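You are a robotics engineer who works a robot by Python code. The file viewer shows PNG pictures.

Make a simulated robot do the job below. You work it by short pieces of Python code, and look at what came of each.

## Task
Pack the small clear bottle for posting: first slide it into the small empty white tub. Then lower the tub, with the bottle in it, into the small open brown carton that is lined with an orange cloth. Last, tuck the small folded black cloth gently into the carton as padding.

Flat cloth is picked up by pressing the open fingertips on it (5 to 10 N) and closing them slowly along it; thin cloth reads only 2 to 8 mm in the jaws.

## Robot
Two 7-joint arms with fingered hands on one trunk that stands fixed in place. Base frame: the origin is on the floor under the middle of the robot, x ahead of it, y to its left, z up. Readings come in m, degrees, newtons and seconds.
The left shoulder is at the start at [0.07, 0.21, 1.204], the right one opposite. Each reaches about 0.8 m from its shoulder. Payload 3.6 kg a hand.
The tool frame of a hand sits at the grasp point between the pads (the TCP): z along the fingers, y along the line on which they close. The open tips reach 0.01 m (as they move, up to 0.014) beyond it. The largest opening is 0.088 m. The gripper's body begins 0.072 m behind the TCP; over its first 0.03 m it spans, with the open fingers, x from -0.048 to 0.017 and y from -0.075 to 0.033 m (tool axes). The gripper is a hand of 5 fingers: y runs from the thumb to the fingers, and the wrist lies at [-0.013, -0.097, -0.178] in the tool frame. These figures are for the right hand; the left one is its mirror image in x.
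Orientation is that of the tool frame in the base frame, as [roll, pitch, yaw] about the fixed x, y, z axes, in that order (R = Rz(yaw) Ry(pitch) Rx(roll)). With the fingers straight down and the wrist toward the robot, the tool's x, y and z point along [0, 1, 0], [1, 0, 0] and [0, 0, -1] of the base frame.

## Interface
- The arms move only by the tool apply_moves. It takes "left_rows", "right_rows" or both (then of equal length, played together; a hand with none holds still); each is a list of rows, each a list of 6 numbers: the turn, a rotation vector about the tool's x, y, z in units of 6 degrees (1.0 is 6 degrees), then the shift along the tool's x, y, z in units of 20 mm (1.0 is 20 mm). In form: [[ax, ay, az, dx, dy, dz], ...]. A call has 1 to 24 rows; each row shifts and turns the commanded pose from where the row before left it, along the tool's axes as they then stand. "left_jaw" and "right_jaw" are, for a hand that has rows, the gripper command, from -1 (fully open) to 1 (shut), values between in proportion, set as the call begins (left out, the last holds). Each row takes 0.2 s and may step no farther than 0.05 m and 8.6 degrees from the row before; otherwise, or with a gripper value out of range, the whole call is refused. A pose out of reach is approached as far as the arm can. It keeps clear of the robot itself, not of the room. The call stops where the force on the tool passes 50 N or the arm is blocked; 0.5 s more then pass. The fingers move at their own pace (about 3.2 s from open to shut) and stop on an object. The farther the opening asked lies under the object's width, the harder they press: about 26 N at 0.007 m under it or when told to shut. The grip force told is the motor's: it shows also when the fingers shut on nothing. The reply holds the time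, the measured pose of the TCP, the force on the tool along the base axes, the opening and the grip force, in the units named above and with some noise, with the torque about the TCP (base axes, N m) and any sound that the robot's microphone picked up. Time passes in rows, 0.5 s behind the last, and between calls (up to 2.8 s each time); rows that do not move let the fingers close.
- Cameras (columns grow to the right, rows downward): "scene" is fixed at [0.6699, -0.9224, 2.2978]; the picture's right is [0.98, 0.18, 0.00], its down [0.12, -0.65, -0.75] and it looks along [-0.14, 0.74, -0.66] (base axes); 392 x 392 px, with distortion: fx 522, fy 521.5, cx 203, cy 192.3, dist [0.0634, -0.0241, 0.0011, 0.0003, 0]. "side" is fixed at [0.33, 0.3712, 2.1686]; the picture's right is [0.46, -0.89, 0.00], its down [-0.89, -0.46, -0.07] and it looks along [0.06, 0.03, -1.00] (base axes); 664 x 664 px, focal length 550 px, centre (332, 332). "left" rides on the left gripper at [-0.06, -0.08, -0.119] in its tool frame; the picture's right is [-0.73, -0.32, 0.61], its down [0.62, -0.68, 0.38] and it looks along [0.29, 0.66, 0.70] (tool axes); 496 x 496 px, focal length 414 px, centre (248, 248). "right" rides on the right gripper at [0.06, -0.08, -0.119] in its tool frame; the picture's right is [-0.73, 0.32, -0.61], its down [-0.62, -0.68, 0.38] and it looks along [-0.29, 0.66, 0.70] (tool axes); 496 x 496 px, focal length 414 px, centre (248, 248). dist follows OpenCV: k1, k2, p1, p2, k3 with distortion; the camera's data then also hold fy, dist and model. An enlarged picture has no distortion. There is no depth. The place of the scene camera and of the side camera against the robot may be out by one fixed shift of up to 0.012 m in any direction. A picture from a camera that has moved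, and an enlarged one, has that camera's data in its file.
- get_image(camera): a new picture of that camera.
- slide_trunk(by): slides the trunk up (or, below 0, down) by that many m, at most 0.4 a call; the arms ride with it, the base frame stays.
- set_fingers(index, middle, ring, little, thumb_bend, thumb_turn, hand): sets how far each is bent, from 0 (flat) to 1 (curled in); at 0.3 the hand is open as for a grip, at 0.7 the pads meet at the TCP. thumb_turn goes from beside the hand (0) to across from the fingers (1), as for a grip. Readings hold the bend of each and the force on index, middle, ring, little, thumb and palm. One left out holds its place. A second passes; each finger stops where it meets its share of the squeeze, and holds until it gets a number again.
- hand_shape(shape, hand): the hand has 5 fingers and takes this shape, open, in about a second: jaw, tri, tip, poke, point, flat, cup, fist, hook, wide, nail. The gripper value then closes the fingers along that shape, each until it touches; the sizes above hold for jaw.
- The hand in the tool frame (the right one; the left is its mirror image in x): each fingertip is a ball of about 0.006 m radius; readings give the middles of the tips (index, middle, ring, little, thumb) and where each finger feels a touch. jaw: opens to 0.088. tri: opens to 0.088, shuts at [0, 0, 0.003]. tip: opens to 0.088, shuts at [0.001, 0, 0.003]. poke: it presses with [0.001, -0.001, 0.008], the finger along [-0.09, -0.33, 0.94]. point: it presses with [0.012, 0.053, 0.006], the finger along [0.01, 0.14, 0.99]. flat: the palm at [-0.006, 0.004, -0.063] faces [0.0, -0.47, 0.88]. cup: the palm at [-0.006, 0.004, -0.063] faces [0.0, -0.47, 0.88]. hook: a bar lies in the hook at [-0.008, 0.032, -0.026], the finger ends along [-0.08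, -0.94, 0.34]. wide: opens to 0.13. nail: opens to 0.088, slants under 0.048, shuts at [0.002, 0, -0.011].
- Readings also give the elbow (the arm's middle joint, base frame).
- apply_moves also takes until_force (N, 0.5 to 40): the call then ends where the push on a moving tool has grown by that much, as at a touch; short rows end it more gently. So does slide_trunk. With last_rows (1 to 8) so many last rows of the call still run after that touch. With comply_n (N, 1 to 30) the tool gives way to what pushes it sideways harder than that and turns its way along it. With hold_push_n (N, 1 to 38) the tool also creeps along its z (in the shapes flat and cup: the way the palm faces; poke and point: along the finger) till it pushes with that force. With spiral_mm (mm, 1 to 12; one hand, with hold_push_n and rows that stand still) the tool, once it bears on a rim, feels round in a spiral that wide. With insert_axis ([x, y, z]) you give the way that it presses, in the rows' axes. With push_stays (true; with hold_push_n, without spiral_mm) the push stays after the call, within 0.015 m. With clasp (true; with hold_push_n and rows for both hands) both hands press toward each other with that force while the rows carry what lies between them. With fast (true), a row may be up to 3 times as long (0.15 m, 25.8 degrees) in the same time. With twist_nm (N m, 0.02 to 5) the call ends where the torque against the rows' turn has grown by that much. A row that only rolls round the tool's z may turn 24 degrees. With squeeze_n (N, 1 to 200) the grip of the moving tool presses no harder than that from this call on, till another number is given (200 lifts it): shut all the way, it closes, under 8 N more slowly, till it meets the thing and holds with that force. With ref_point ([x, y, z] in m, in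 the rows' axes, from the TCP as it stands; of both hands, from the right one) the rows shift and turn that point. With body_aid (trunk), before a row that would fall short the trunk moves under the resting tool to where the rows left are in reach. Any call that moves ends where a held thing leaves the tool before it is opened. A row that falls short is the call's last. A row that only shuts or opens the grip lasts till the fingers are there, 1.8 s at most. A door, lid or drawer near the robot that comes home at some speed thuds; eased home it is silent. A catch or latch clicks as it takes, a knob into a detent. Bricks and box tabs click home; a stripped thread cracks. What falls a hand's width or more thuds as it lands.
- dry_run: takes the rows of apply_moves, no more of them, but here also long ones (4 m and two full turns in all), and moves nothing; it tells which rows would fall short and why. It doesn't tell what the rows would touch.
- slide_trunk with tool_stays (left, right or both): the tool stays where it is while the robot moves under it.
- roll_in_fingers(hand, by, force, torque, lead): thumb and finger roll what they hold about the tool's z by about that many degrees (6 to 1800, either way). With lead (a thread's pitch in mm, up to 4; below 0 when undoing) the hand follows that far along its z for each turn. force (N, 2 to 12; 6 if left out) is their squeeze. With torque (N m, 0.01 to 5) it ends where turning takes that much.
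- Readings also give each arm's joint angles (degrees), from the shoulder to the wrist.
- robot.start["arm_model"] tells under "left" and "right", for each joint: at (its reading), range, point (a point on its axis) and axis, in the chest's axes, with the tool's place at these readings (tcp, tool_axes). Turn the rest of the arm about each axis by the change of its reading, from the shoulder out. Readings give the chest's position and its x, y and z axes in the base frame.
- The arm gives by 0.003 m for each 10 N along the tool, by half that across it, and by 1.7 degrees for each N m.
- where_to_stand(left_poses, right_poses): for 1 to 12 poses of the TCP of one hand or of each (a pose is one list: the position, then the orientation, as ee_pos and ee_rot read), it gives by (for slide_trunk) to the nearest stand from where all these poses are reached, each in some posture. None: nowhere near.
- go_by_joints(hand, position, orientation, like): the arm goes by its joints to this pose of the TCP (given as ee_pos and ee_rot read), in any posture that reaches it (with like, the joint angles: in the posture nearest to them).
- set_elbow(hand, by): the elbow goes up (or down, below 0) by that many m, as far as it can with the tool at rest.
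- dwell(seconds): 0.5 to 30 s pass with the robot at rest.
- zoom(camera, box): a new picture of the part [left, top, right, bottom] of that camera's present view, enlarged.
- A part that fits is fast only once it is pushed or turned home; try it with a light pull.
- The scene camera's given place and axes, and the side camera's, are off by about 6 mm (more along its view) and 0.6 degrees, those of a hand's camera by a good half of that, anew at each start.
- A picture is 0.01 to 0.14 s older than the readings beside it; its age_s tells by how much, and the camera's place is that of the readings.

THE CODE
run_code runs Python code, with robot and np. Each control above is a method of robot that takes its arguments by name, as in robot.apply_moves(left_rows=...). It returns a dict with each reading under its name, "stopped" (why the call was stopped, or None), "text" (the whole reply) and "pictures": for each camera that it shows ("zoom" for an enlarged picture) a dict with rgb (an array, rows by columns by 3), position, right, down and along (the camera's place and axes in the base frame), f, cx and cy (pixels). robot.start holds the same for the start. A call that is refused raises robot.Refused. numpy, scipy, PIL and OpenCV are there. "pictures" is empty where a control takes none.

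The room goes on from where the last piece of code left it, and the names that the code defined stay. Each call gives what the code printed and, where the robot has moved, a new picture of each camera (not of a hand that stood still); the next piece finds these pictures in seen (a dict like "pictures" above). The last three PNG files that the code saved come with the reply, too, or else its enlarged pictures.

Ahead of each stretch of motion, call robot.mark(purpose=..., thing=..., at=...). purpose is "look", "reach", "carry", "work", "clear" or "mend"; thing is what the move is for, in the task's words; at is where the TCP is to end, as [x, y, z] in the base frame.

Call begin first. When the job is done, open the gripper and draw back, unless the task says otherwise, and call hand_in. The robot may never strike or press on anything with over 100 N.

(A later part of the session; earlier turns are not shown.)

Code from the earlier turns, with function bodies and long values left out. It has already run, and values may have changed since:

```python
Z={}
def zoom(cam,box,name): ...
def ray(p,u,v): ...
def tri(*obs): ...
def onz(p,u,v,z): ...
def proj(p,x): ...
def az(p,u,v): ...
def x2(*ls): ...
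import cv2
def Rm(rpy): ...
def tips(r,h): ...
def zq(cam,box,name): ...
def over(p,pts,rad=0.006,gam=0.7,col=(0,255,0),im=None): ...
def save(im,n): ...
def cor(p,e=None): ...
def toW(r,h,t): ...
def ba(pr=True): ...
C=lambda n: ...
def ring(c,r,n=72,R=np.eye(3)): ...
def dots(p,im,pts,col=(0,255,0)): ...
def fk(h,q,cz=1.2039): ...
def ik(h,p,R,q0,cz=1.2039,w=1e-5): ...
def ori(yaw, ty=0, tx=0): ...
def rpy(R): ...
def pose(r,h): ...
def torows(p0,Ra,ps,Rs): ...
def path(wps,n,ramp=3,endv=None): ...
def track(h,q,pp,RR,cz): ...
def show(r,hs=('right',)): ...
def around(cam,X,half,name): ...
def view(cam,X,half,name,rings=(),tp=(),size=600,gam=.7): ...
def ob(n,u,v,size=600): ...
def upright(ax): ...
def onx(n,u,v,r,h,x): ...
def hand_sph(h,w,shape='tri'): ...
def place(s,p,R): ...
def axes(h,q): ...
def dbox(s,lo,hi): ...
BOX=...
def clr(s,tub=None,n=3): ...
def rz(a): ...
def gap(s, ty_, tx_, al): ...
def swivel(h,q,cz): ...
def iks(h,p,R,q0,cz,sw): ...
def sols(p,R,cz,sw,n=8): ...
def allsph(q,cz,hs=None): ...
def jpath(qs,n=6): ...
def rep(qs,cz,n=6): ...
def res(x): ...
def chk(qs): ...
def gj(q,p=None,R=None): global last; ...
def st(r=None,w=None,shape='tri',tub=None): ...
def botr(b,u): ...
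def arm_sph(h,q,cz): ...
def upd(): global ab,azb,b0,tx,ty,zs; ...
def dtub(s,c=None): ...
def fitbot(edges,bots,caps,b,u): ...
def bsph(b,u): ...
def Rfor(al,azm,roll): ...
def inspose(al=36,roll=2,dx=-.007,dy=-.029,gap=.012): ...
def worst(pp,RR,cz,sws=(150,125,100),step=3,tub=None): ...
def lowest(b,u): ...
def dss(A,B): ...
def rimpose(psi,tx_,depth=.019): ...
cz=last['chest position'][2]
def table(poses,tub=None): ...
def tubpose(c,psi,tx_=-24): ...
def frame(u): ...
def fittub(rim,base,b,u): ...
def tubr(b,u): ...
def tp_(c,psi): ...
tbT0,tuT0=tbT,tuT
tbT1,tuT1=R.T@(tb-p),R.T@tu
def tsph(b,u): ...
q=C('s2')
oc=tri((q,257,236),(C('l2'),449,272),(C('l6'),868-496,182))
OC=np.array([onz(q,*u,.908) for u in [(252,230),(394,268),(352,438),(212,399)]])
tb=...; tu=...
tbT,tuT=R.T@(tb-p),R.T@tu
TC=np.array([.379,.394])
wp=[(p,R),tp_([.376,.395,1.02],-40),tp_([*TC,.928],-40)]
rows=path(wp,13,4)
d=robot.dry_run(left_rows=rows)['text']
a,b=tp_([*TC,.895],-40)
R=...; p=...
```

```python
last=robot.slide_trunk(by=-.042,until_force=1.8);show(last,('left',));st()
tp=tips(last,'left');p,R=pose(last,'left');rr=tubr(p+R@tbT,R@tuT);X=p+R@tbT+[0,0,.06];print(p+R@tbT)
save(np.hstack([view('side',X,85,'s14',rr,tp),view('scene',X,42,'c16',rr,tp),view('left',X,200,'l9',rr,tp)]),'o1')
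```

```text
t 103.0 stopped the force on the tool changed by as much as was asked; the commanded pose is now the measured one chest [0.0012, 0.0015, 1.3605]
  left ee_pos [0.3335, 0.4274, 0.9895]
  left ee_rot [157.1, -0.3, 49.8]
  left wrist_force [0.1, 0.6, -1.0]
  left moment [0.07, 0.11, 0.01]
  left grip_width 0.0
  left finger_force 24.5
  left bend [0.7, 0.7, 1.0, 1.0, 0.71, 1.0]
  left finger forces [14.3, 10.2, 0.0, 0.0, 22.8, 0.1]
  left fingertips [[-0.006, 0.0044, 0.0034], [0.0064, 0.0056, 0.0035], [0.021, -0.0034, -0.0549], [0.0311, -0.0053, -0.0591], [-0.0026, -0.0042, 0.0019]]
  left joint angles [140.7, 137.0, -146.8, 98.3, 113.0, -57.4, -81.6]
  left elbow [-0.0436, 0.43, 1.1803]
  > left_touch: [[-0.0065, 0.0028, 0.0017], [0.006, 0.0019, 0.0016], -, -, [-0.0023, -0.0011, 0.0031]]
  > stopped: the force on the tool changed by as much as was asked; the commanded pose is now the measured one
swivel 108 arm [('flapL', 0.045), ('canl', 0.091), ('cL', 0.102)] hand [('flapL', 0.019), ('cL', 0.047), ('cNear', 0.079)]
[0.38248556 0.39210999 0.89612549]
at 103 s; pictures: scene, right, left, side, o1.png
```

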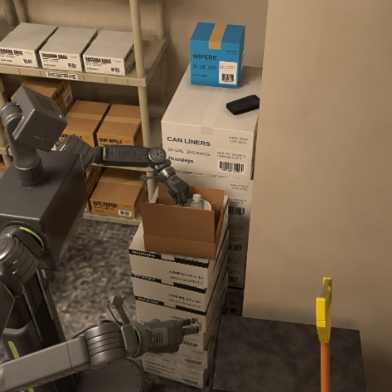

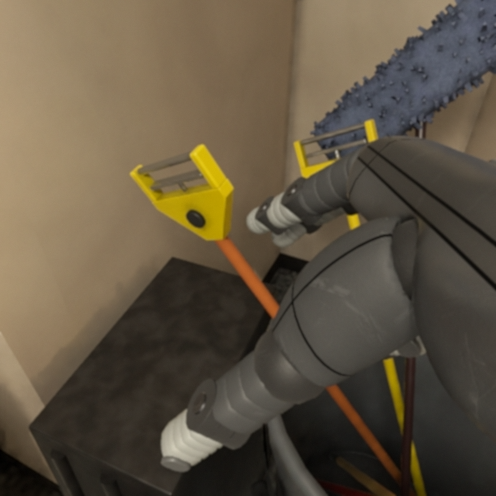

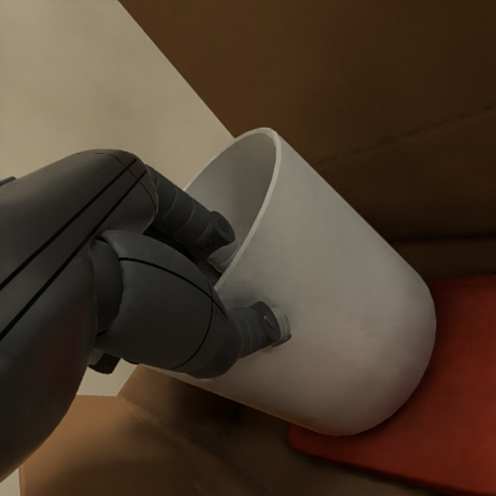

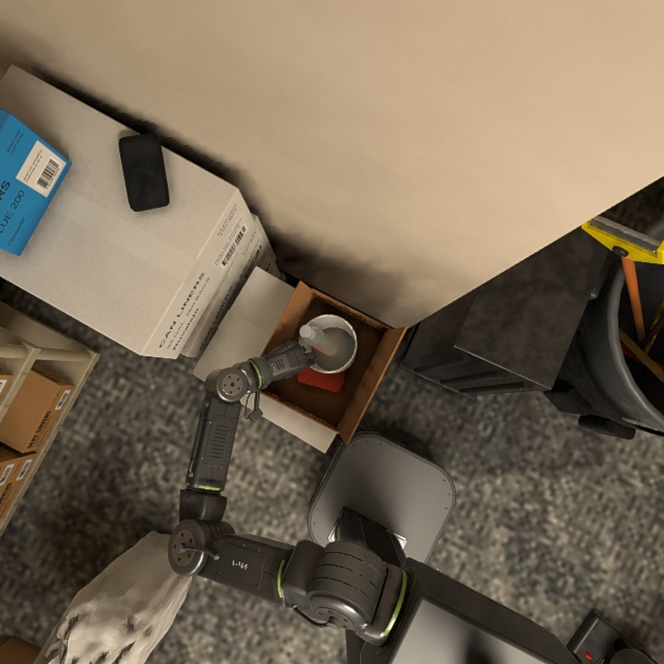

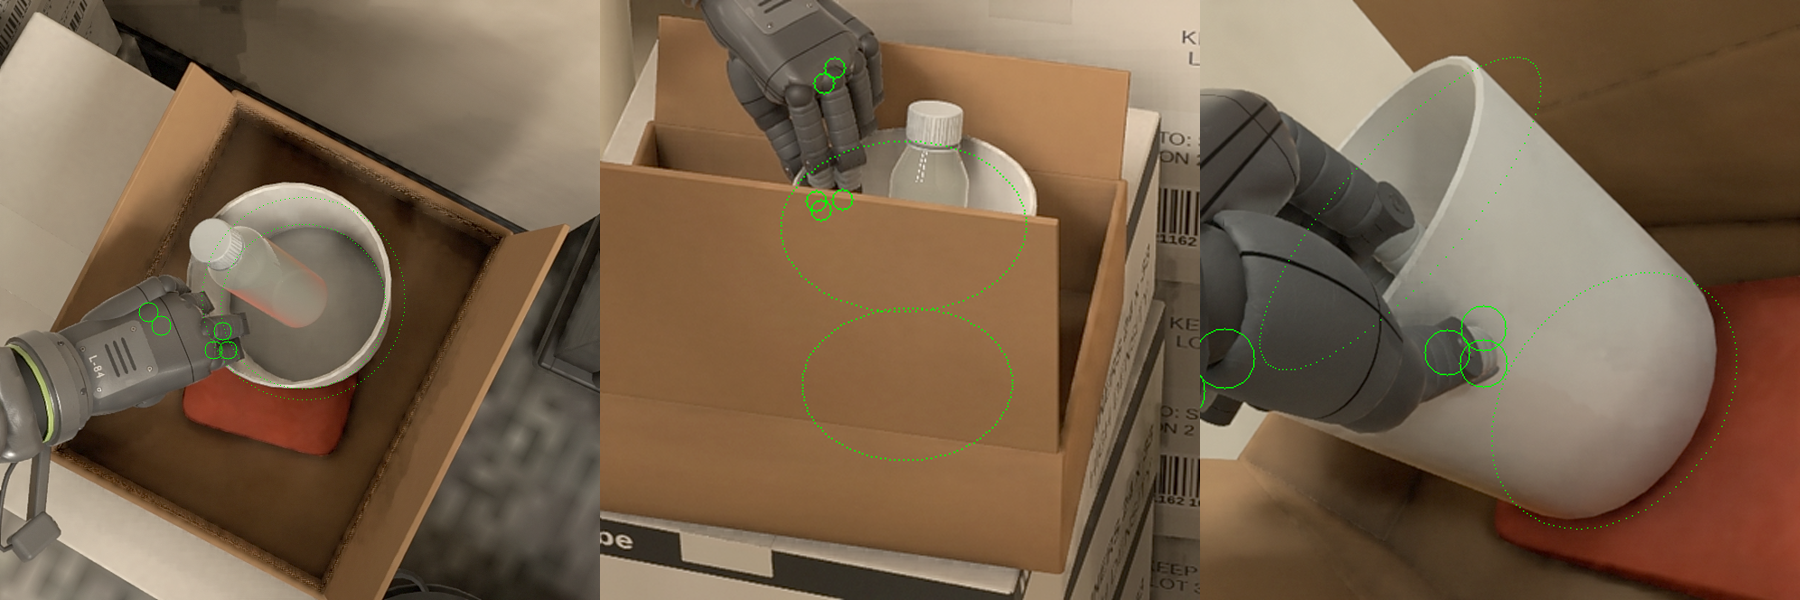

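```python
tb,tu=fittub([ob('s14',290,183),ob('s14',392,290),ob('s14',186,275),ob('s14',295,388),ob('s14',362,214),ob('c16',436,205),ob('c16',385,143),ob('c16',290,128),ob('l9',260,56),ob('l9',283,110),ob('l9',250,210),ob('l9',170,113)],
[ob('l9',370,518),ob('l9',516,350),ob('l9',475,458),ob('l9',425,501)],p+R@tbT,R@tuT)
tbT,tuT=R.T@(tb-p),R.T@tu;print(tbT,tuT)
print('orange near-left corner',tri(ob('s14',188,415),ob('l9',298,522)),'cap',tri(ob('s14',211,240),ob('c16',335,110)))
```

```text
res 1.6 base [0.3853 0.3899 0.9036] axis [-0.003  0.122  0.992] tilt 7.0 lowest 0.8971
[0.00434536 0.02528914 0.1039327 ] [ 0.09684426  0.31111847 -0.94542397]
orange near-left corner (array([0.2884, 0.44  , 0.9945]), [0.0174, 0.0174]) cap (array([0.3867, 0.4564, 1.0323]), [0.0003, 0.0003])
at 103 s; pictures: none, as the robot has not moved
```

```python
R2=upright(tu)@R;P2=np.array([.384,.391,.8975])-R2@tbT;print(P2-p,clr(place(hand_sph('left',.02),P2-[0,0,.006],R2)))
rows=path([(p,R),(P2,R2),(P2-[0,0,.006],R2)],12,2);d=robot.dry_run(left_rows=rows)['text'];print(d[:100])
if d.startswith('every'):
    last=robot.apply_moves(left_rows=rows,until_force=2.5);show(last,('left',));st()
    tp=tips(last,'left');p,R=pose(last,'left');rr=tubr(p+R@tbT,R@tuT);print(p+R@tbT)
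    save(np.hstack([view('side',X,85,'s14',rr,tp),view('scene',X,42,'c16',rr,tp),view('left',X,200,'l9',rr,tp)]),'o1')
```

```text
[-0.00101953 -0.00973062 -0.00202827] [('flapL', 0.023), ('cL', 0.05), ('cNear', 0.076)]
every row is in reach
left fingertips at the last pose, as now bent (base frame): [[0.333, 0.41, 0.9
t 104.7 stopped stopped in row 6 (left hand): the force on the tool changed by as much as was asked; the commanded pose now lies on the row's line, as far along as the tool got chest [0.0011, 0.0011, 1.3605]
  left ee_pos [0.3326, 0.4228, 0.9912]
  left ee_rot [158.4, -2.1, 50.3]
  left wrist_force [0.4, -1.3, 0.0]
  left moment [-0.05, -0.02, 0.05]
  left grip_width 0.0
  left finger_force 23.9
  left bend [0.73, 0.7, 1.0, 1.0, 0.72, 1.0]
  left finger forces [6.7, 15.3, 0.0, 0.1, 21.1, 0.0]
  left fingertips [[-0.0041, -0.0012, 0.0007], [0.0064, 0.0059, 0.0037], [0.021, -0.0034, -0.0549], [0.0311, -0.0053, -0.0591], [0.0124, -0.0008, -0.0003]]
  left joint angles [139.1, 137.3, -146.6, 101.3, 110.6, -54.8, -80.4]
  left elbow [-0.0499, 0.4306, 1.1844]
  > left_touch: [[-0.0014, -0.0063, -0.0016], [0.0098, 0.0039, 0.0039], -, -, [0.0097, 0.0021, -0.0002]]
  > left joints allow a turn about the tool's z of: [20.0, -50.0]
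  > stopped in row 6 (left hand): the force on the tool changed by as much as was asked; the commanded pose now lies on the row's line, as far along as the tool got
swivel 107 arm [('flapL', 0.049), ('canl', 0.101), ('cL', 0.105)] hand [('flapL', 0.025), ('cL', 0.053), ('cNear', 0.082)]
[0.38494625 0.3891442  0.90409325]
at 105 s; pictures: scene, left, side, o1.png
```

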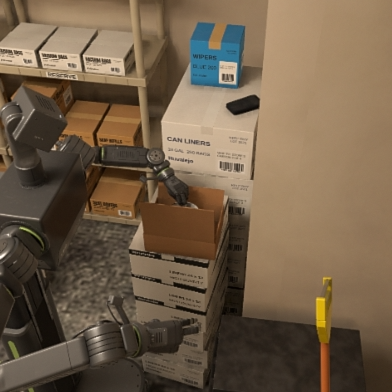

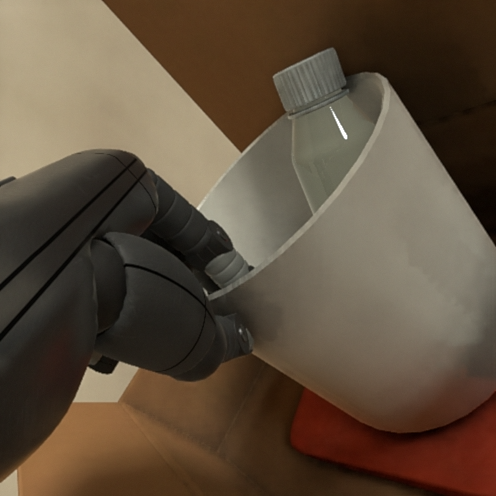

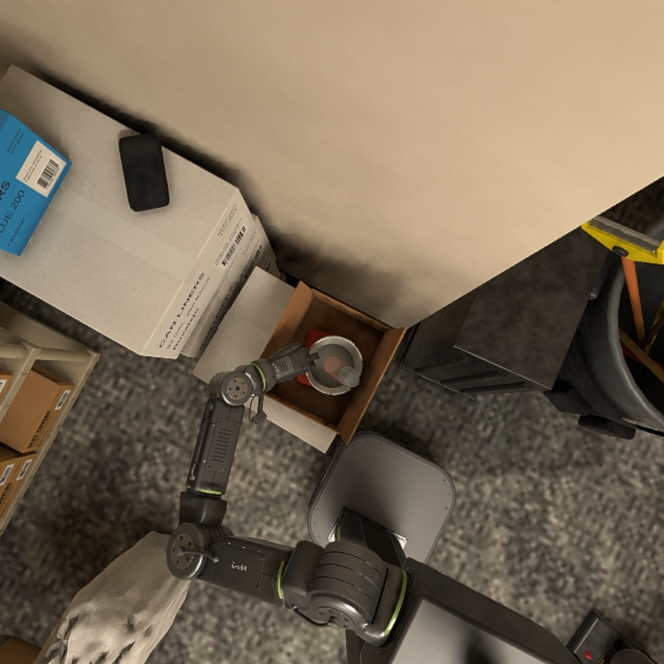

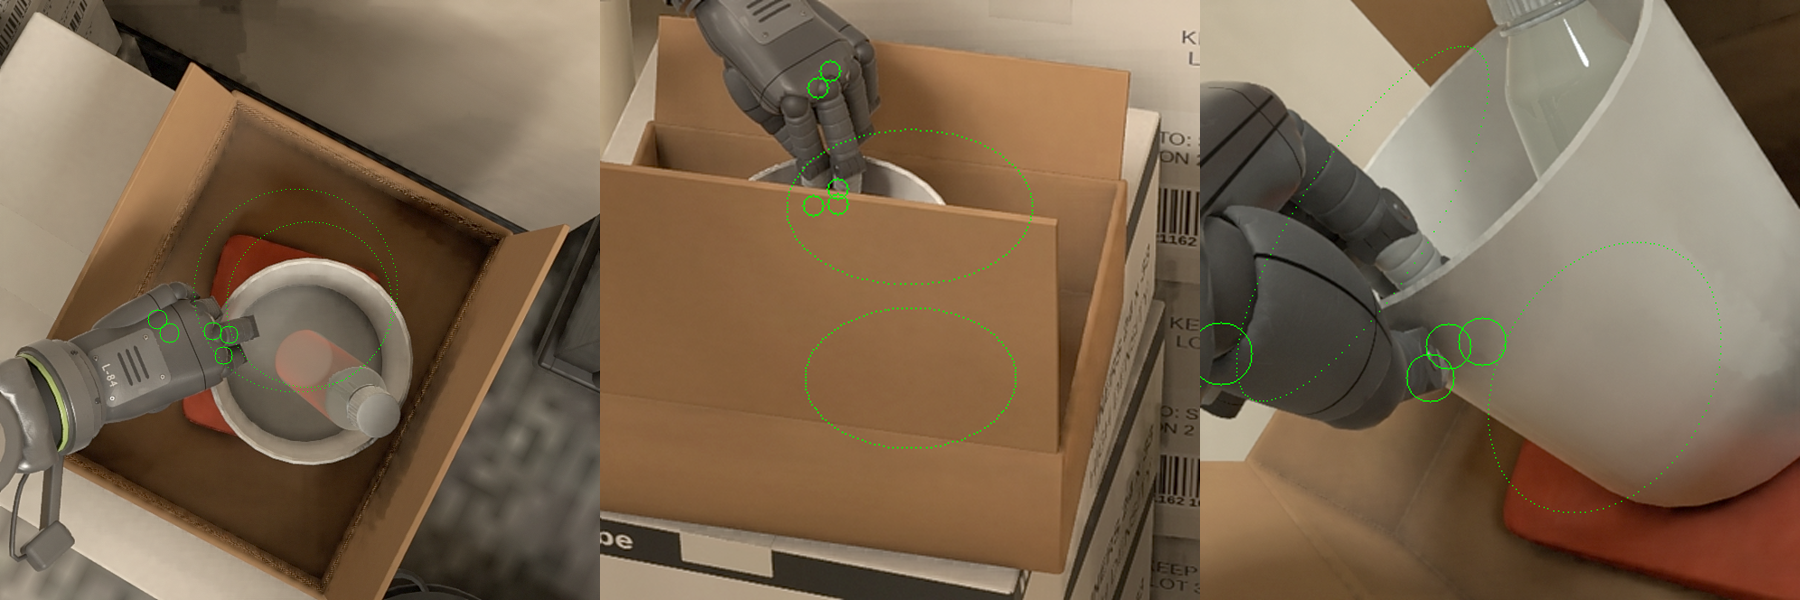

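```python
tb,tu=fittub([ob('s14',312,258),ob('s14',413,355),ob('s14',315,464),ob('s14',228,420),ob('s14',240,287),ob('c16',345,203),ob('c16',290,165),ob('c16',152,178),ob('l9',443,20),ob('l9',400,135),ob('l9',300,240),ob('l9',200,125)],
[ob('l9',470,506),ob('l9',400,485),ob('l9',560,480)],np.array([.345,.37,.9]),np.array([0,0,1.]))
print('orange near-left corner',tri(ob('s14',229,238),ob('l9',335,405)),[onz(*ob('l9',u,v),z) for u,v in((305,525),) for z in(.885,.895)],onz(*ob('s14',229,238),.89))
print('floor corner far-left',onz(*ob('l9',215,520),.885),'rim far-left',tri(ob('l9',45,461),ob('s14',233,91)))
print('cap',tri(ob('s14',379,415),(cor(dict(seen['left'],cam='left')),303,62)))
print([onz(*ob('s14',u,v),.893) for u,v in((226,232),(181,420))])
```

```text
res 2.8 base [0.3509 0.3739 0.8983] axis [ 0.002 -0.02   1.   ] tilt 1.1 lowest 0.8972
orange near-left corner (array([0.3933, 0.4343, 0.9195]), [0.0214, 0.0214]) [array([0.4113, 0.4558, 0.885 ]), array([0.4003, 0.4555, 0.895 ])] [0.4004 0.457  0.89  ]
floor corner far-left [0.4675 0.4755 0.885 ] rim far-left (array([0.4804, 0.4903, 0.9683]), [0.002, 0.002])
cap (array([0.3404, 0.3207, 1.0319]), [0.0003, 0.0003])
[array([0.4029, 0.4604, 0.893 ]), array([0.2783, 0.4295, 0.893 ])]
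at 105 s; pictures: none, as the robot has not moved
```

```python
p,R=pose(last,'left');TB=tb.copy()
print([round(dtub(place(hand_sph('left',.03),p+[0,0,z],R),TB),3) for z in(0,.01,.02,.03,.05)])
robot.mark(purpose='clear',thing='small white tub',at=[float(v) for v in p+[0,0,.07]])
last=robot.apply_moves(left_rows=[[0]*6]*2,left_jaw=.32);print(last['left_grip_width'],last['left_finger forces'],last['stopped'])
rows=path([(p,R),(p+[0,0,.075],R)],7,2);d=robot.dry_run(left_rows=rows)['text'];print(d[:60])
if last['left_grip_width']>.02 and max(last['left_finger forces'])<1:
    last=robot.apply_moves(left_rows=rows);show(last,('left',));st(tub=TB)
rr=tubr(TB,np.array([0,0,1.]))
save(np.hstack([view('side',X,85,'s14',rr),view('left',X,200,'l9',rr)]),'o1')
a=zq('side',[100,125,190,215],'s16');b=zq('scene',[218,82,266,130],'c19')
save(np.hstack([over(a,[],gam=.4),cv2.resize(over(b,[],gam=.4),(664,664),interpolation=cv2.INTER_CUBIC)]),'o2')
```

```text
[np.float64(0.003), np.float64(0.003), np.float64(0.002), np.float64(0.002), np.float64(0.013)]
0.0309 [0.1, 0.0, 0.0, 0.0, 0.0, 0.0] None
every row is in reach
left fingertips at the last pose, as n
t 108.2 stopped None chest [0.0009, 0.0012, 1.3605]
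  left ee_pos [0.333, 0.422, 1.066]
  left ee_rot [159.2, -2.9, 49.7]
  left wrist_force [0.6, -0.3, -0.1]
  left moment [0.02, 0.01, 0.0]
  left grip_width 0.0309
  left finger_force 0.1
  left bend [0.57, 0.56, 0.95, 0.96, 0.56, 1.0]
  left finger forces [0.0, 0.0, 0.1, 0.1, 0.1, 0.1]
  left fingertips [[-0.0081, 0.0189, 0.0039], [0.0081, 0.0207, 0.0021], [0.0212, -0.006, -0.0449], [0.0309, -0.0069, -0.0521], [0.0001, -0.0225, 0.0021]]
  left joint angles [132.4, 133.8, -135.3, 111.4, 110.4, -56.6, -68.9]
  left elbow [-0.0632, 0.4453, 1.214]
  > left joints allow a turn about the tool's z of: [90.0, -100.0]
swivel 107 arm [('canl', 0.102), ('flapL', 0.125), ('cL', 0.18)] hand [('tub', 0.036), ('flapL', 0.057), ('cL', 0.094)]
at 108 s; pictures: scene, left, side, o1.png, o2.png
```

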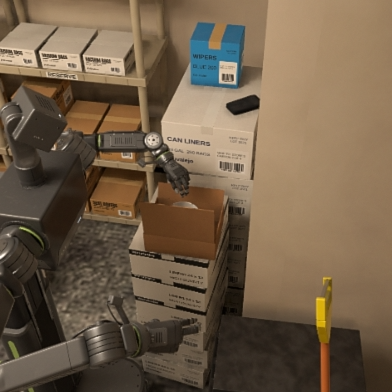

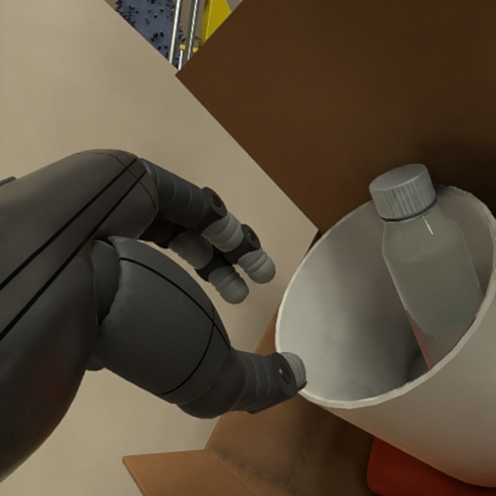

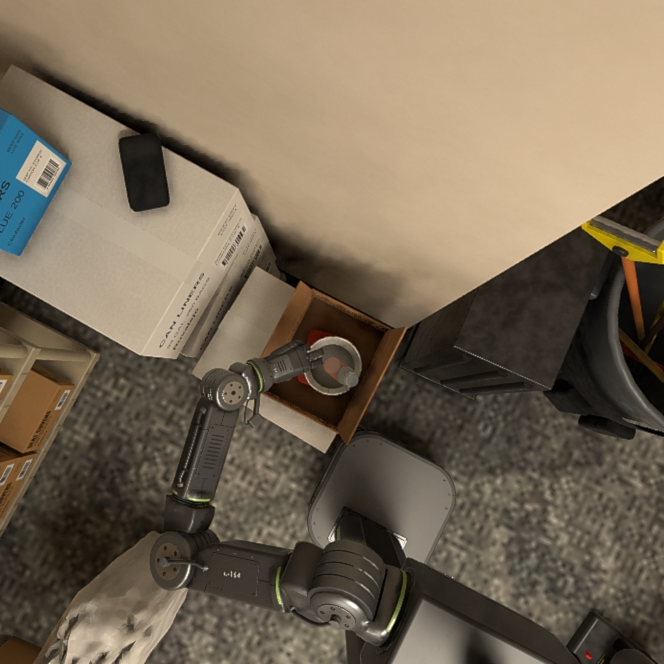

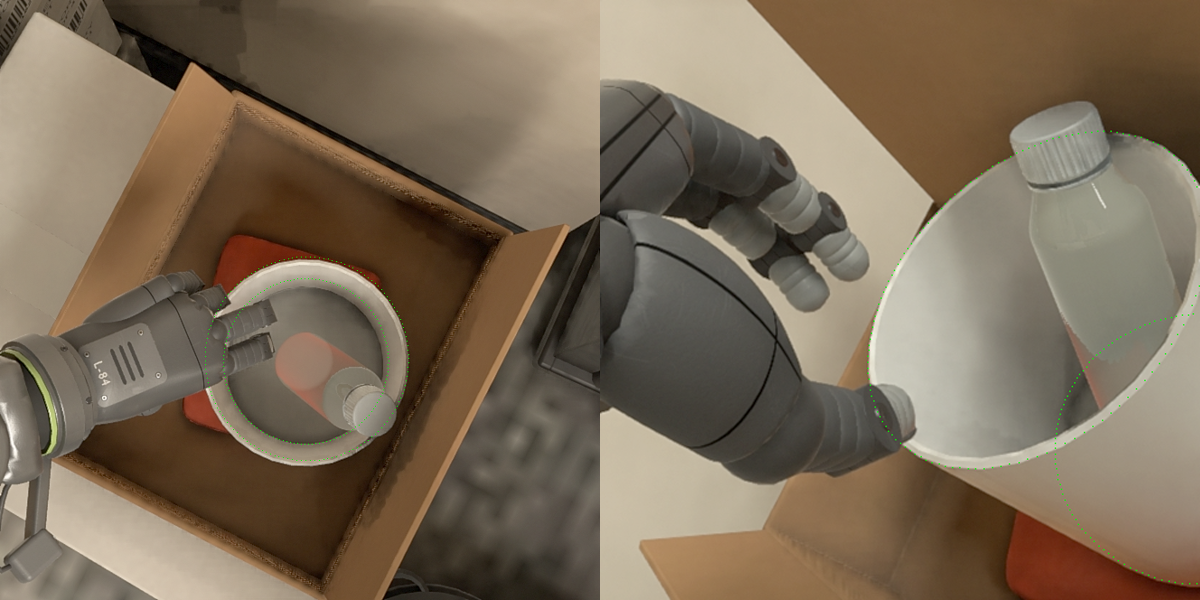

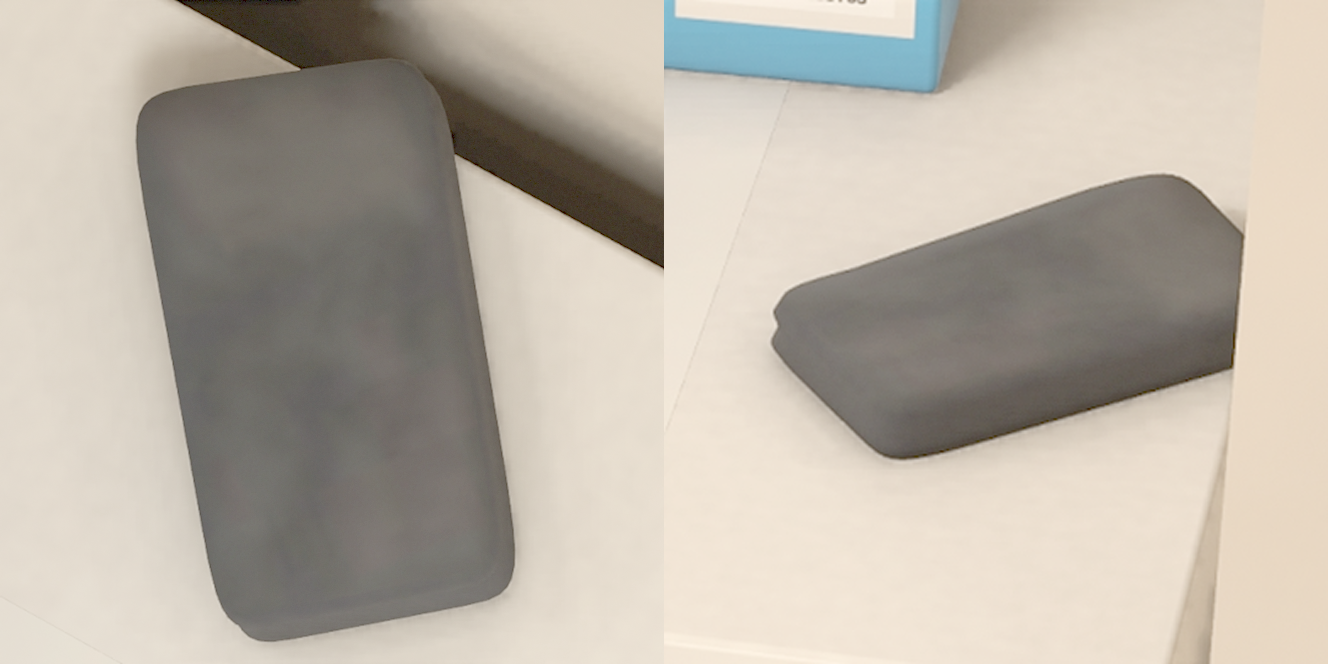

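```python
a=zq('side',[245,255,425,465],'s17')
def red(im):
    im=im.astype(float);return (im[...,0]>2.9*im[...,1]+5)
m0,m1=red(Z['s2']['rgb']),red(a['rgb']);im=np.zeros((664,664,3),np.uint8);im[...,0]=m0*255;im[...,1]=m1*255
save(np.hstack([over(a,[]),im]),'o1')
zb=1.176;q=C('s16')
for z in(1.182,1.19):
    Lf=[onz(q,u,v,z+.002) for u,v in((142,180),(210,570))];Rt_=[onz(q,u,v,z-.002) for u,v in((456,160),(512,540))]
    d=Lf[0]-Lf[1];d[2]=0;d/=np.linalg.norm(d);n=np.array([-d[1],d[0],0]);e0=onz(q,380,622,z-.003);e1=onz(q,280,72,z+.003)
    print(np.degrees(np.arctan2(d[1],d[0])),[(l-r_)@n for l,r_ in zip(Lf,Rt_)],(e1-e0)@d,e0,e1)
k=392/664
print('notch',tri((q,240,625),(C('c19'),114*k,328*k)),'bottom edge',onz(C('c19'),400*k,415*k,zb),'top edge',[onz(C('c19'),300*k,231*k,z) for z in(1.19,1.195,1.2)],Lf)
save(view('left',[.39,.45,.89],70,'l11',gam=.5),'o2')
```

```text
38.354721789725566 [np.float64(0.07785106756677831), np.float64(0.07476001850504295)] 0.14276514356081368 [0.4507 0.8055 1.179 ] [0.5632 0.8934 1.185 ]
38.422614569727884 [np.float64(0.07732516218985057), np.float64(0.07409682532904205)] 0.14164007676064314 [0.4497 0.8021 1.187 ] [0.5614 0.8892 1.193 ]
notch (array([0.4331, 0.8361, 1.1793]), [0.0008, 0.0008]) bottom edge [0.5178 0.8107 1.176 ] top edge [array([0.4798, 0.8794, 1.19  ]), array([0.4806, 0.8713, 1.195 ]), array([0.4814, 0.8633, 1.2   ])] [array([0.5212, 0.9071, 1.192 ]), array([0.4414, 0.8438, 1.192 ])]
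at 108 s; pictures: o1.png, o2.png
```

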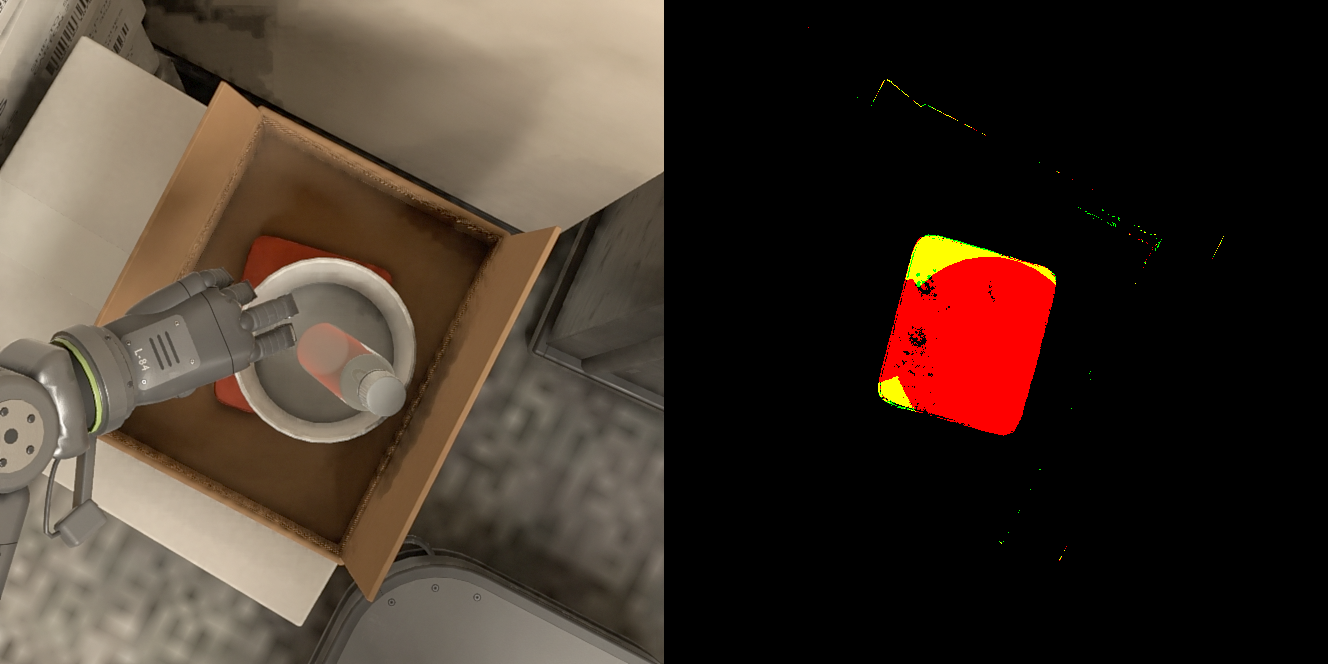

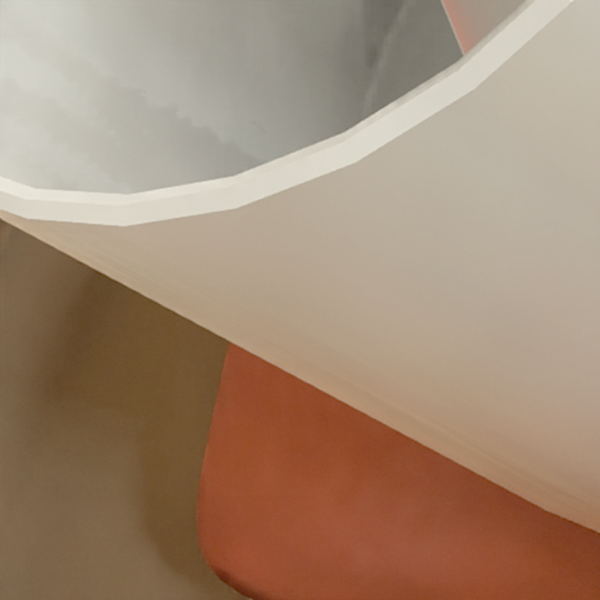

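```python
q=C('s17')
print('near wall',[onz(q,u,v,.968) for u,v in((112,432),(200,478),(338,556))],'outer',onz(q,200,487,.968),'far',onz(q,400,183,.968))
print('tub',onz(q,327,349,1.013))
ZF=.885
for k_ in('cNear','cFar','cR','cL'):BOX[k_][1][2]=.968
BOX['flapL'][0][2]=.968;BOX['flapL'][0][1]=.495;BOX['stack'][1][2]=ZF;BOX['canl'][1][2]=1.176
def pad_sph(th,sg):
    # pad in the tool frame, gripped sg from its near end with the hand tilted th
    Rp=ori(0,-th,0);o=[]
    for s_ in np.linspace(.012,.13,10):
        for w_ in(-.0285,0,.0285):o.append(np.r_[Rp.T@np.array([w_,-(s_-sg),-.002]),.009])
    return np.array(o)
H=hand_sph('left',.083);PS=pad_sph(35,.027);keys=['cNear','cL','cR','flapL','flap']
for tcx,tcy in((.35,.373),(.375,.385),(.385,.385),(.392,.385),(.398,.385),(.392,.375)):
    T_=np.array([tcx,tcy,.897]);best=(-9,)
    for ps in(-10,-5,0,5,10,15):
      for ph in(0,8,14):
        for tx_ in(-8,0,8):
            R_=ori(ps,-ph,tx_);A=np.vstack([place(H,np.zeros(3),R_),place(PS,np.zeros(3),R_)])
            for x in np.arange(.27,.295,.004):
                for y in(.418,.426,.434):
                    B_=A+[x,y,.908,0];c_=min([dtub(B_,T_)]+[dbox(B_,*BOX[k]) for k in keys])
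                    if c_>best[0]:best=(round(float(c_),4),ps,ph,tx_,round(float(x),3),y)
    print(tcx,tcy,best)
```

```text
near wall [array([0.2308, 0.4788, 0.968 ]), array([0.2306, 0.4097, 0.968 ]), array([0.2266, 0.3   , 0.968 ])] outer [0.2251 0.4068 0.968 ] far [0.4775 0.3796 0.968 ]
tub [0.3497 0.372  1.013 ]
0.35 0.373 (0.0002, 15, 0, 8, 0.278, 0.434)
0.375 0.385 (0.0037, 15, 0, 0, 0.282, 0.434)
0.385 0.385 (0.0058, 5, 0, -8, 0.286, 0.434)
0.392 0.385 (0.0082, 15, 0, 8, 0.286, 0.426)
0.398 0.385 (0.0116, 15, 0, 0, 0.29, 0.426)
0.392 0.375 (0.0116, 15, 0, 0, 0.29, 0.426)
at 108 s; pictures: none, as the robot has not moved
```

```python
BOX['cNear'][1][0]=.2295;BOX['cNear'][0][0]=.224
def dsolid(s,c):
    h=s[:,2]-c[2];dr=np.linalg.norm(s[:,:2]-c[:2],axis=1)-(.0555+.0057*np.clip(h/.116,0,1));dz=h-.116
    return (np.where((dr>0)&(dz>0),np.hypot(dr,dz),np.maximum(dr,dz))-s[:,3]).min()
for tcx,tcy in((.35,.372),(.375,.38),(.385,.38),(.392,.38),(.398,.38),(.395,.39)):
    T_=np.array([tcx,tcy,.897]);best=(-9,)
    for ps in(-15,-10,-5,0,5):
      for ph in(0,8,14):
        for tx_ in(-8,0,8):
            R_=ori(ps,-ph,tx_);A=np.vstack([place(H,np.zeros(3),R_),place(PS,np.zeros(3),R_)])
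            for x in np.arange(.27,.3,.003):
                for y in(.418,.426,.434):
                    B_=A+[x,y,.908,0];c_=min([dsolid(B_,T_)]+[dbox(B_,*BOX[k]) for k in keys])
                    if c_>best[0]:best=(round(float(c_),4),ps,ph,tx_,round(float(x),3),y)
    print(tcx,tcy,best)
```

```text
0.35 0.372 (-0.0081, -5, 0, 8, 0.276, 0.434)
0.375 0.38 (-0.0008, 5, 0, 8, 0.282, 0.434)
0.385 0.38 (0.0043, 5, 0, 8, 0.288, 0.434)
0.392 0.38 (0.0065, 0, 0, 0, 0.291, 0.434)
0.398 0.38 (0.0082, 5, 0, 8, 0.291, 0.426)
0.395 0.39 (0.0053, 0, 0, -8, 0.291, 0.434)
at 108 s; pictures: none, as the robot has not moved
```

```python
TB=np.array([.3497,.372,.897]);p,R=pose(last,'left')
Gt,Rt=tubpose(TB,-36,-24)
rows=path([(p,R),(Gt+[0,0,.048],Rt),(Gt,Rt)],11,3)
cl=min(dtub(place(hand_sph('left',.031),a,b),TB) for a,b in zip(*path.last));print(cl,clr(place(hand_sph('left',.031),Gt,Rt),TB))
d=robot.dry_run(left_rows=rows+torows(Gt,Rt,[Gt+[0,0,.012],Gt+[.043,.012,.012],Gt+[.043,.012,-.003]],[Rt]*3))['text'];print(d[:150])
if d.startswith('every') and cl>.004:
    robot.mark(purpose='mend',thing='small white tub',at=[float(v) for v in Gt])
    last=robot.apply_moves(left_rows=rows);print(last['left_ee_pos'],Gt,last['left_finger forces'])
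    if np.linalg.norm(np.array(last['left_ee_pos'])-Gt)<.003 and max(last['left_finger forces'])<.5:
        last=robot.apply_moves(left_rows=[[0]*6]*3,left_jaw=1,squeeze_n=14);show(last,('left',))
    tp=tips(last,'left');rr=tubr(TB,np.array([0,0,1.]))
    save(np.hstack([view('side',X,85,'s14',rr,tp),view('left',X,200,'l9',rr,tp)]),'o1')
```

```text
0.0060156806987080765 [('tub', 0.006), ('flapL', 0.02), ('cNear', 0.045)]
every row is in reach
left fingertips at the last pose, as now bent (base frame): [[0.354, 0.402, 0.992], [0.365, 0.414, 0.992], [0.336, 0.451, 1.026]
[0.3009, 0.407, 0.9906] [0.30075447 0.40756101 0.99      ] [0.0, 0.0, 0.0, 0.1, 0.0, 0.0]
t 113.5 stopped None chest [0.0009, -0.0004, 1.3599]
  left ee_pos [0.301, 0.4067, 0.9907]
  left ee_rot [156.2, -0.1, 54.1]
  left wrist_force [-0.7, -0.8, 0.2]
  left moment [0.0, 0.01, -0.03]
  left grip_width 0.0007
  left finger_force 12.2
  left bend [0.7, 0.7, 1.0, 1.0, 0.69, 1.0]
  left finger forces [4.3, 6.4, 0.1, 0.1, 10.5, 0.1]
  left fingertips [[-0.0073, 0.0044, 0.0029], [0.0076, 0.0054, 0.0032], [0.0206, -0.0061, -0.0527], [0.0317, -0.005, -0.0575], [0.0003, -0.0061, 0.0023]]
  left joint angles [127.4, 137.8, -145.4, 106.9, 119.5, -46.3, -84.3]
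  left elbow [-0.0898, 0.428, 1.2108]
  > left_mean force: [0.05, -0.24, 0.14]
  > left_touch: [[-0.0081, 0.0006, 0.0025], [0.009, 0.0029, 0.0014], -, -, [-0.0006, -0.0032, 0.0034]]
  > right_mean force: [-0.02, 0.07, 0.06]
  > left joints allow a turn about the tool's z of: [40.0, -30.0]
at 113 s; pictures: scene, left, side, o1.png
```

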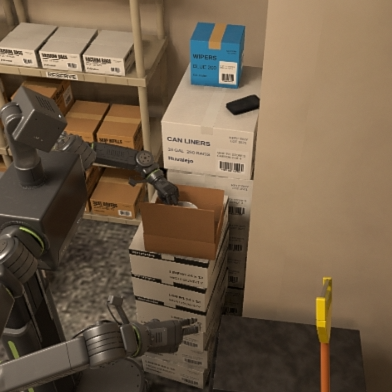

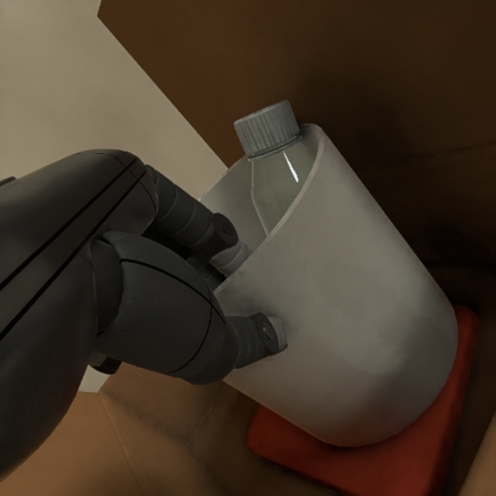

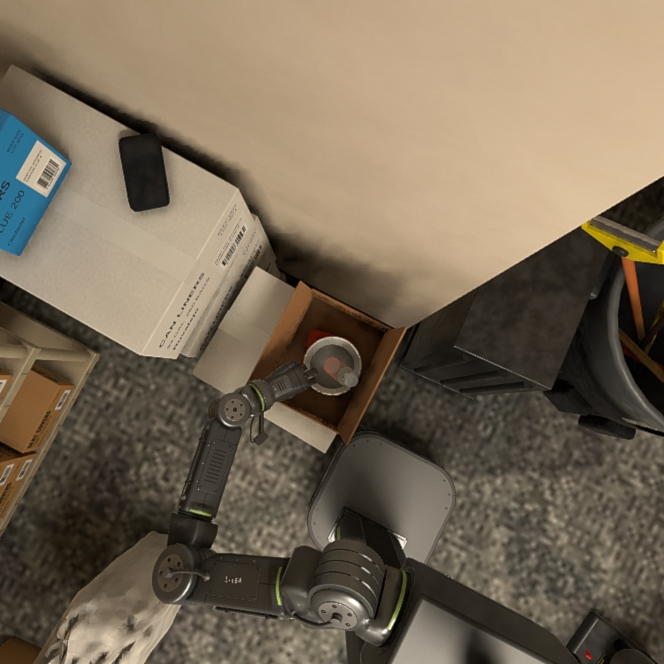

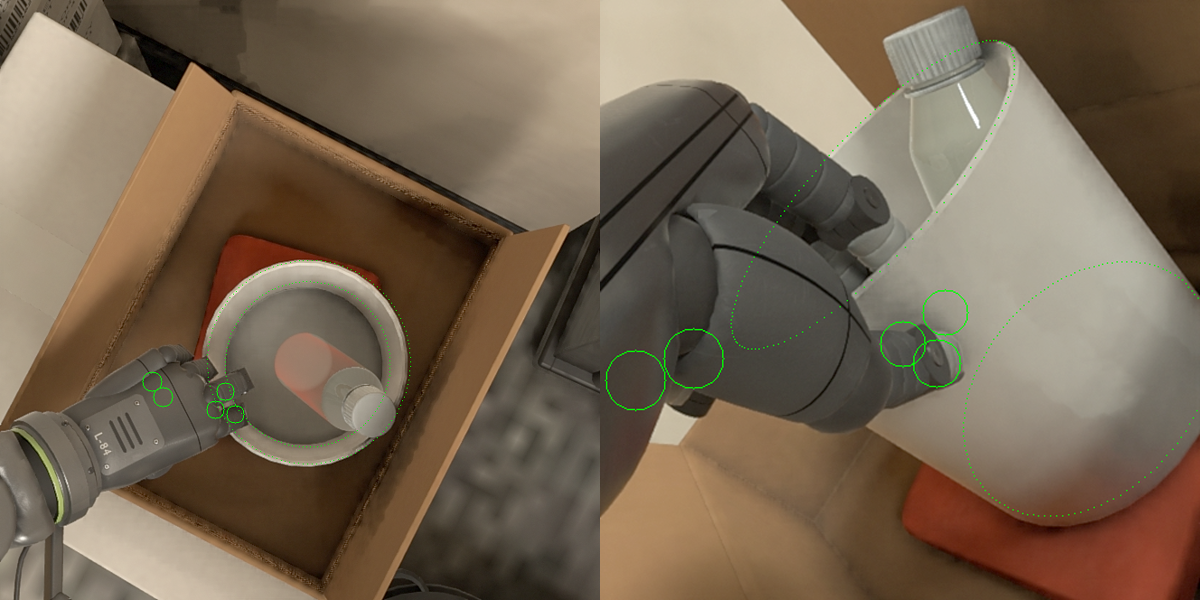

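```python
p,R=pose(last,'left');D=np.array([.044,.011,0])
rows=path([(p,R),(p+[.002,0,.011],R),(p+D*.5+[0,0,.013],R),(p+D+[-.002,0,.010],R),(p+D,R)],16,3)
robot.mark(purpose='mend',thing='small white tub',at=[float(v) for v in p+D])
last=robot.apply_moves(left_rows=rows+[[0]*6]*2);show(last,('left',))
tp=tips(last,'left');rr=tubr(TB+D,np.array([0,0,1.]))
save(np.hstack([view('side',X,85,'s14',rr,tp),view('left',X,220,'l9',rr,tp)]),'o1')
```

```text
t 117.2 stopped None chest [0.0011, -0.0004, 1.3602]
  left ee_pos [0.3452, 0.4186, 0.9911]
  left ee_rot [156.1, 0.2, 54.0]
  left wrist_force [-0.1, 0.1, -0.1]
  left moment [0.02, 0.01, -0.01]
  left grip_width 0.0001
  left finger_force 14.0
  left bend [0.7, 0.71, 1.0, 1.0, 0.7, 1.0]
  left finger forces [4.4, 8.0, 0.0, 0.0, 13.2, 0.0]
  left fingertips [[-0.0068, 0.0046, 0.0029], [0.0058, 0.0043, 0.0027], [0.0209, -0.0038, -0.0552], [0.0312, -0.0038, -0.0585], [-0.0017, -0.0066, 0.0016]]
  left joint angles [143.7, 141.4, -146.6, 100.9, 106.9, -56.1, -75.7]
  left elbow [-0.0458, 0.4149, 1.1587]
  > left_mean force: [-0.23, -0.04, -0.67]
  > left_touch: [[-0.0082, 0.002, 0.0019], [0.0062, 0.0013, 0.0013], -, -, [-0.0017, -0.0018, 0.0035]]
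  > right_mean force: [0.05, -0.09, -0.13]
  > left joints allow a turn about the tool's z of: [20.0, -30.0]
at 117 s; pictures: scene, left, side, o1.png
```

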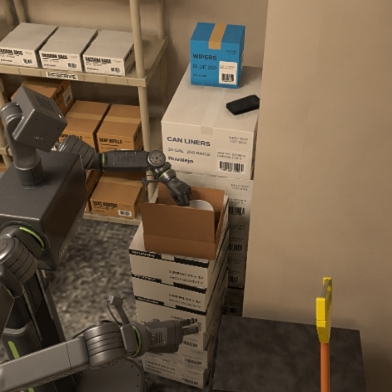

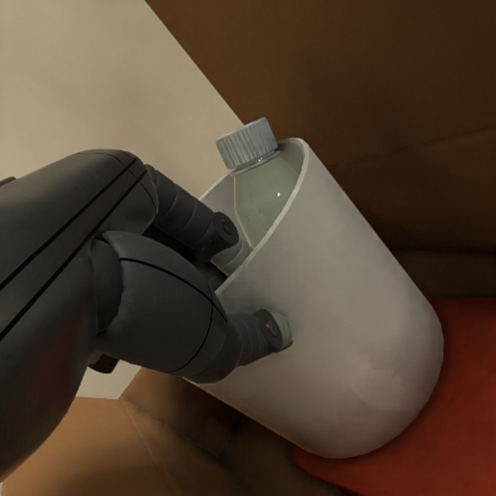

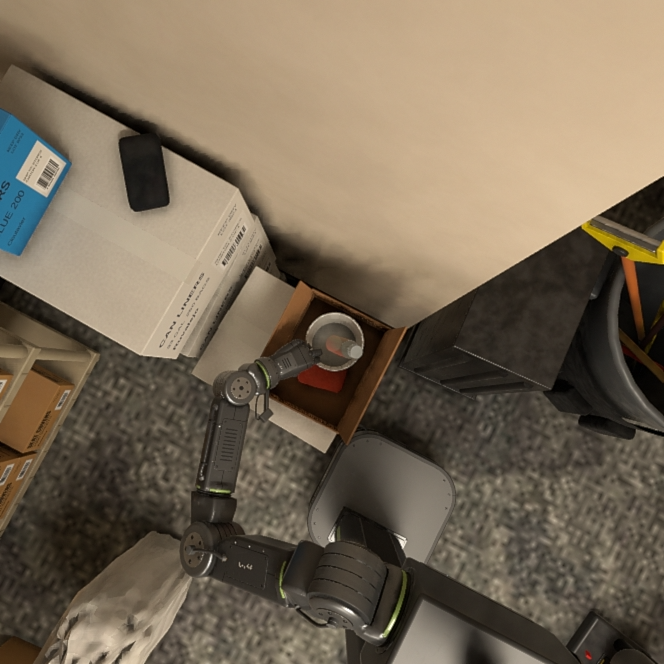

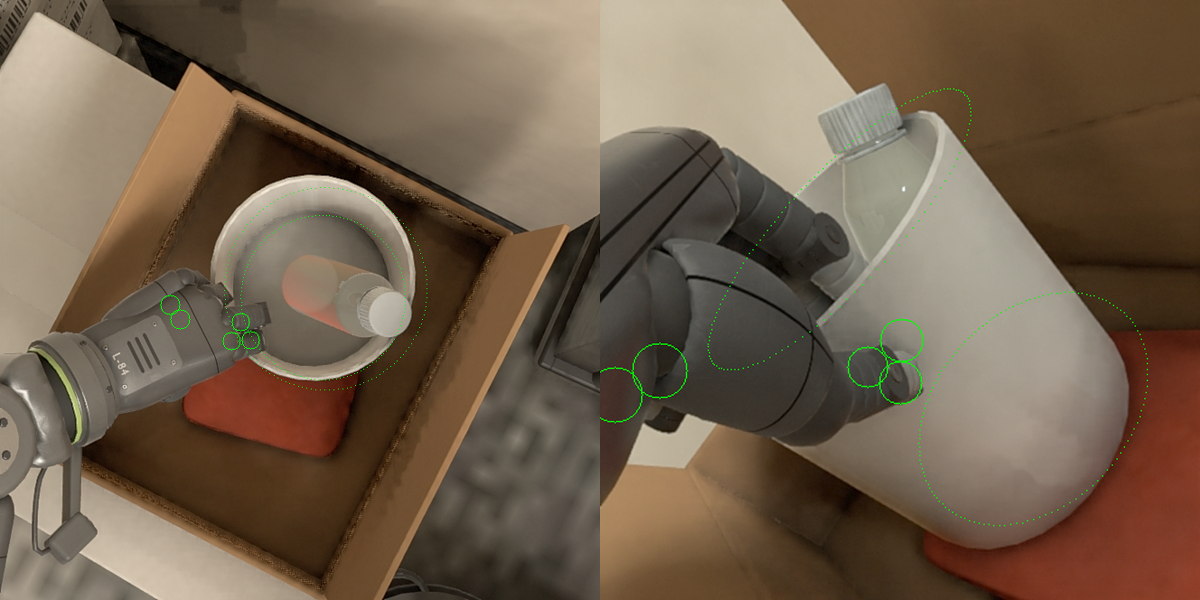

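```python
tb,tu=fittub([ob('s14',312,175),ob('s14',416,275),ob('s14',210,272),ob('s14',312,381),ob('s14',240,205),ob('s14',385,205),ob('l9',346,135),ob('l9',320,205),ob('l9',265,283),ob('l9',200,180)],
[ob('l9',385,548),ob('l9',528,400),ob('l9',480,497),ob('l9',435,532)],TB+D,np.array([0,0,1.]))
cp=tri(ob('s14',390,314),ob('l9',251,101));bbm=onz(*ob('s14',311,284),.905);print(cp,bbm)
com=(.6*(tb+tu*.05)+1.1*(bbm+(cp[0]-bbm)*.45))/1.7;oa=np.array([np.cos(.235),np.sin(.235),0]);dd=com-[.353,.393,0];print(com,dd@oa,dd@np.cross([0,0,1],oa))
```

```text
res 2.1 base [0.3973 0.393  0.8995] axis [-0.023  0.004  1.   ] tilt 1.3 lowest 0.8983
(array([0.3967, 0.3423, 1.0315]), [0.0006, 0.0006]) [0.3973 0.3939 0.905 ]
[0.39672662 0.37862429 0.9575524 ] 0.039177481905859145 -0.024162023051081772
at 117 s; pictures: none, as the robot has not moved
```

```python
p,R=pose(last,'left');TB=np.array([.3965,.393,.897])
robot.mark(purpose='clear',thing='small white tub',at=[float(v) for v in p+[0,0,.2]])
last=robot.apply_moves(left_rows=torows(p,R,[p-[0,0,.001]]*5,[R]*5),left_jaw=.36);print(last['left_grip_width'],last['left_finger forces'],last['stopped'])
p,R=pose(last,'left')
rows=path([(p,R),(p+[0,0,.05],R),(np.array([.36,.45,1.24]),ori(-22,0,-24))],12,4);d=robot.dry_run(left_rows=rows)['text'];print(path.mx,d[:60])
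if last['left_grip_width']>.016 and max(last['left_finger forces'])<1 and d.startswith('every'):
    last=robot.apply_moves(left_rows=rows);show(last,('left',));st(tub=TB)
print('blue',onz(C('sd'),20,256,1.176),onz(C('sd'),72,163,1.176),onz(C('c0'),238,89,1.176),onz(C('c0'),191,83,1.176),[onz(C('c0'),239,55,z) for z in(1.3,1.33,1.36)])
print('shelf post',x2(az(C('sd'),10,352),az(C('c0'),137,30)))
save(view('side',X,85,'s14',tubr(TB,np.array([0,0,1.]))),'o1')
```

```text
0.0284 [0.0, 0.0, 0.0, 0.0, 0.1, 0.1] None
(np.float64(0.03), np.float64(2.0)) every row is in reach
left fingertips at the last pose, as n
t 122.4 stopped None chest [0.0011, -0.0, 1.3604]
  left ee_pos [0.3595, 0.4509, 1.2398]
  left ee_rot [156.1, 0.2, 67.9]
  left wrist_force [-0.3, 0.2, 0.1]
  left moment [0.04, 0.02, 0.01]
  left grip_width 0.0284
  left finger_force 0.0
  left bend [0.57, 0.57, 0.95, 0.96, 0.57, 1.0]
  left finger forces [0.1, 0.0, 0.0, 0.0, 0.1, 0.1]
  left fingertips [[-0.007, 0.0196, 0.0029], [0.0067, 0.0201, 0.0041], [0.021, -0.0059, -0.0459], [0.0305, -0.007, -0.0519], [-0.0002, -0.0208, 0.0022]]
  left joint angles [121.9, 125.8, -104.7, 121.4, 108.2, -54.5, -30.3]
  left elbow [-0.0554, 0.4754, 1.2695]
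  > left joints allow a turn about the tool's z of: [60.0, -90.0]
swivel 112 arm [('canl', 0.195), ('flap', 0.224), ('flapL', 0.288)] hand [('flap', 0.169), ('canl', 0.194), ('wall', 0.2)]
blue [0.2621 0.9811 1.176 ] [0.4607 0.9818 1.176 ] [0.4613 0.9718 1.176 ] [0.2614 0.9845 1.176 ] [array([0.4528, 1.0261, 1.3   ]), array([0.4591, 0.9683, 1.33  ]), array([0.4654, 0.9104, 1.36  ])]
shelf post [-0.01214826  1.16550913]
at 122 s; pictures: scene, left, side, o1.png
```

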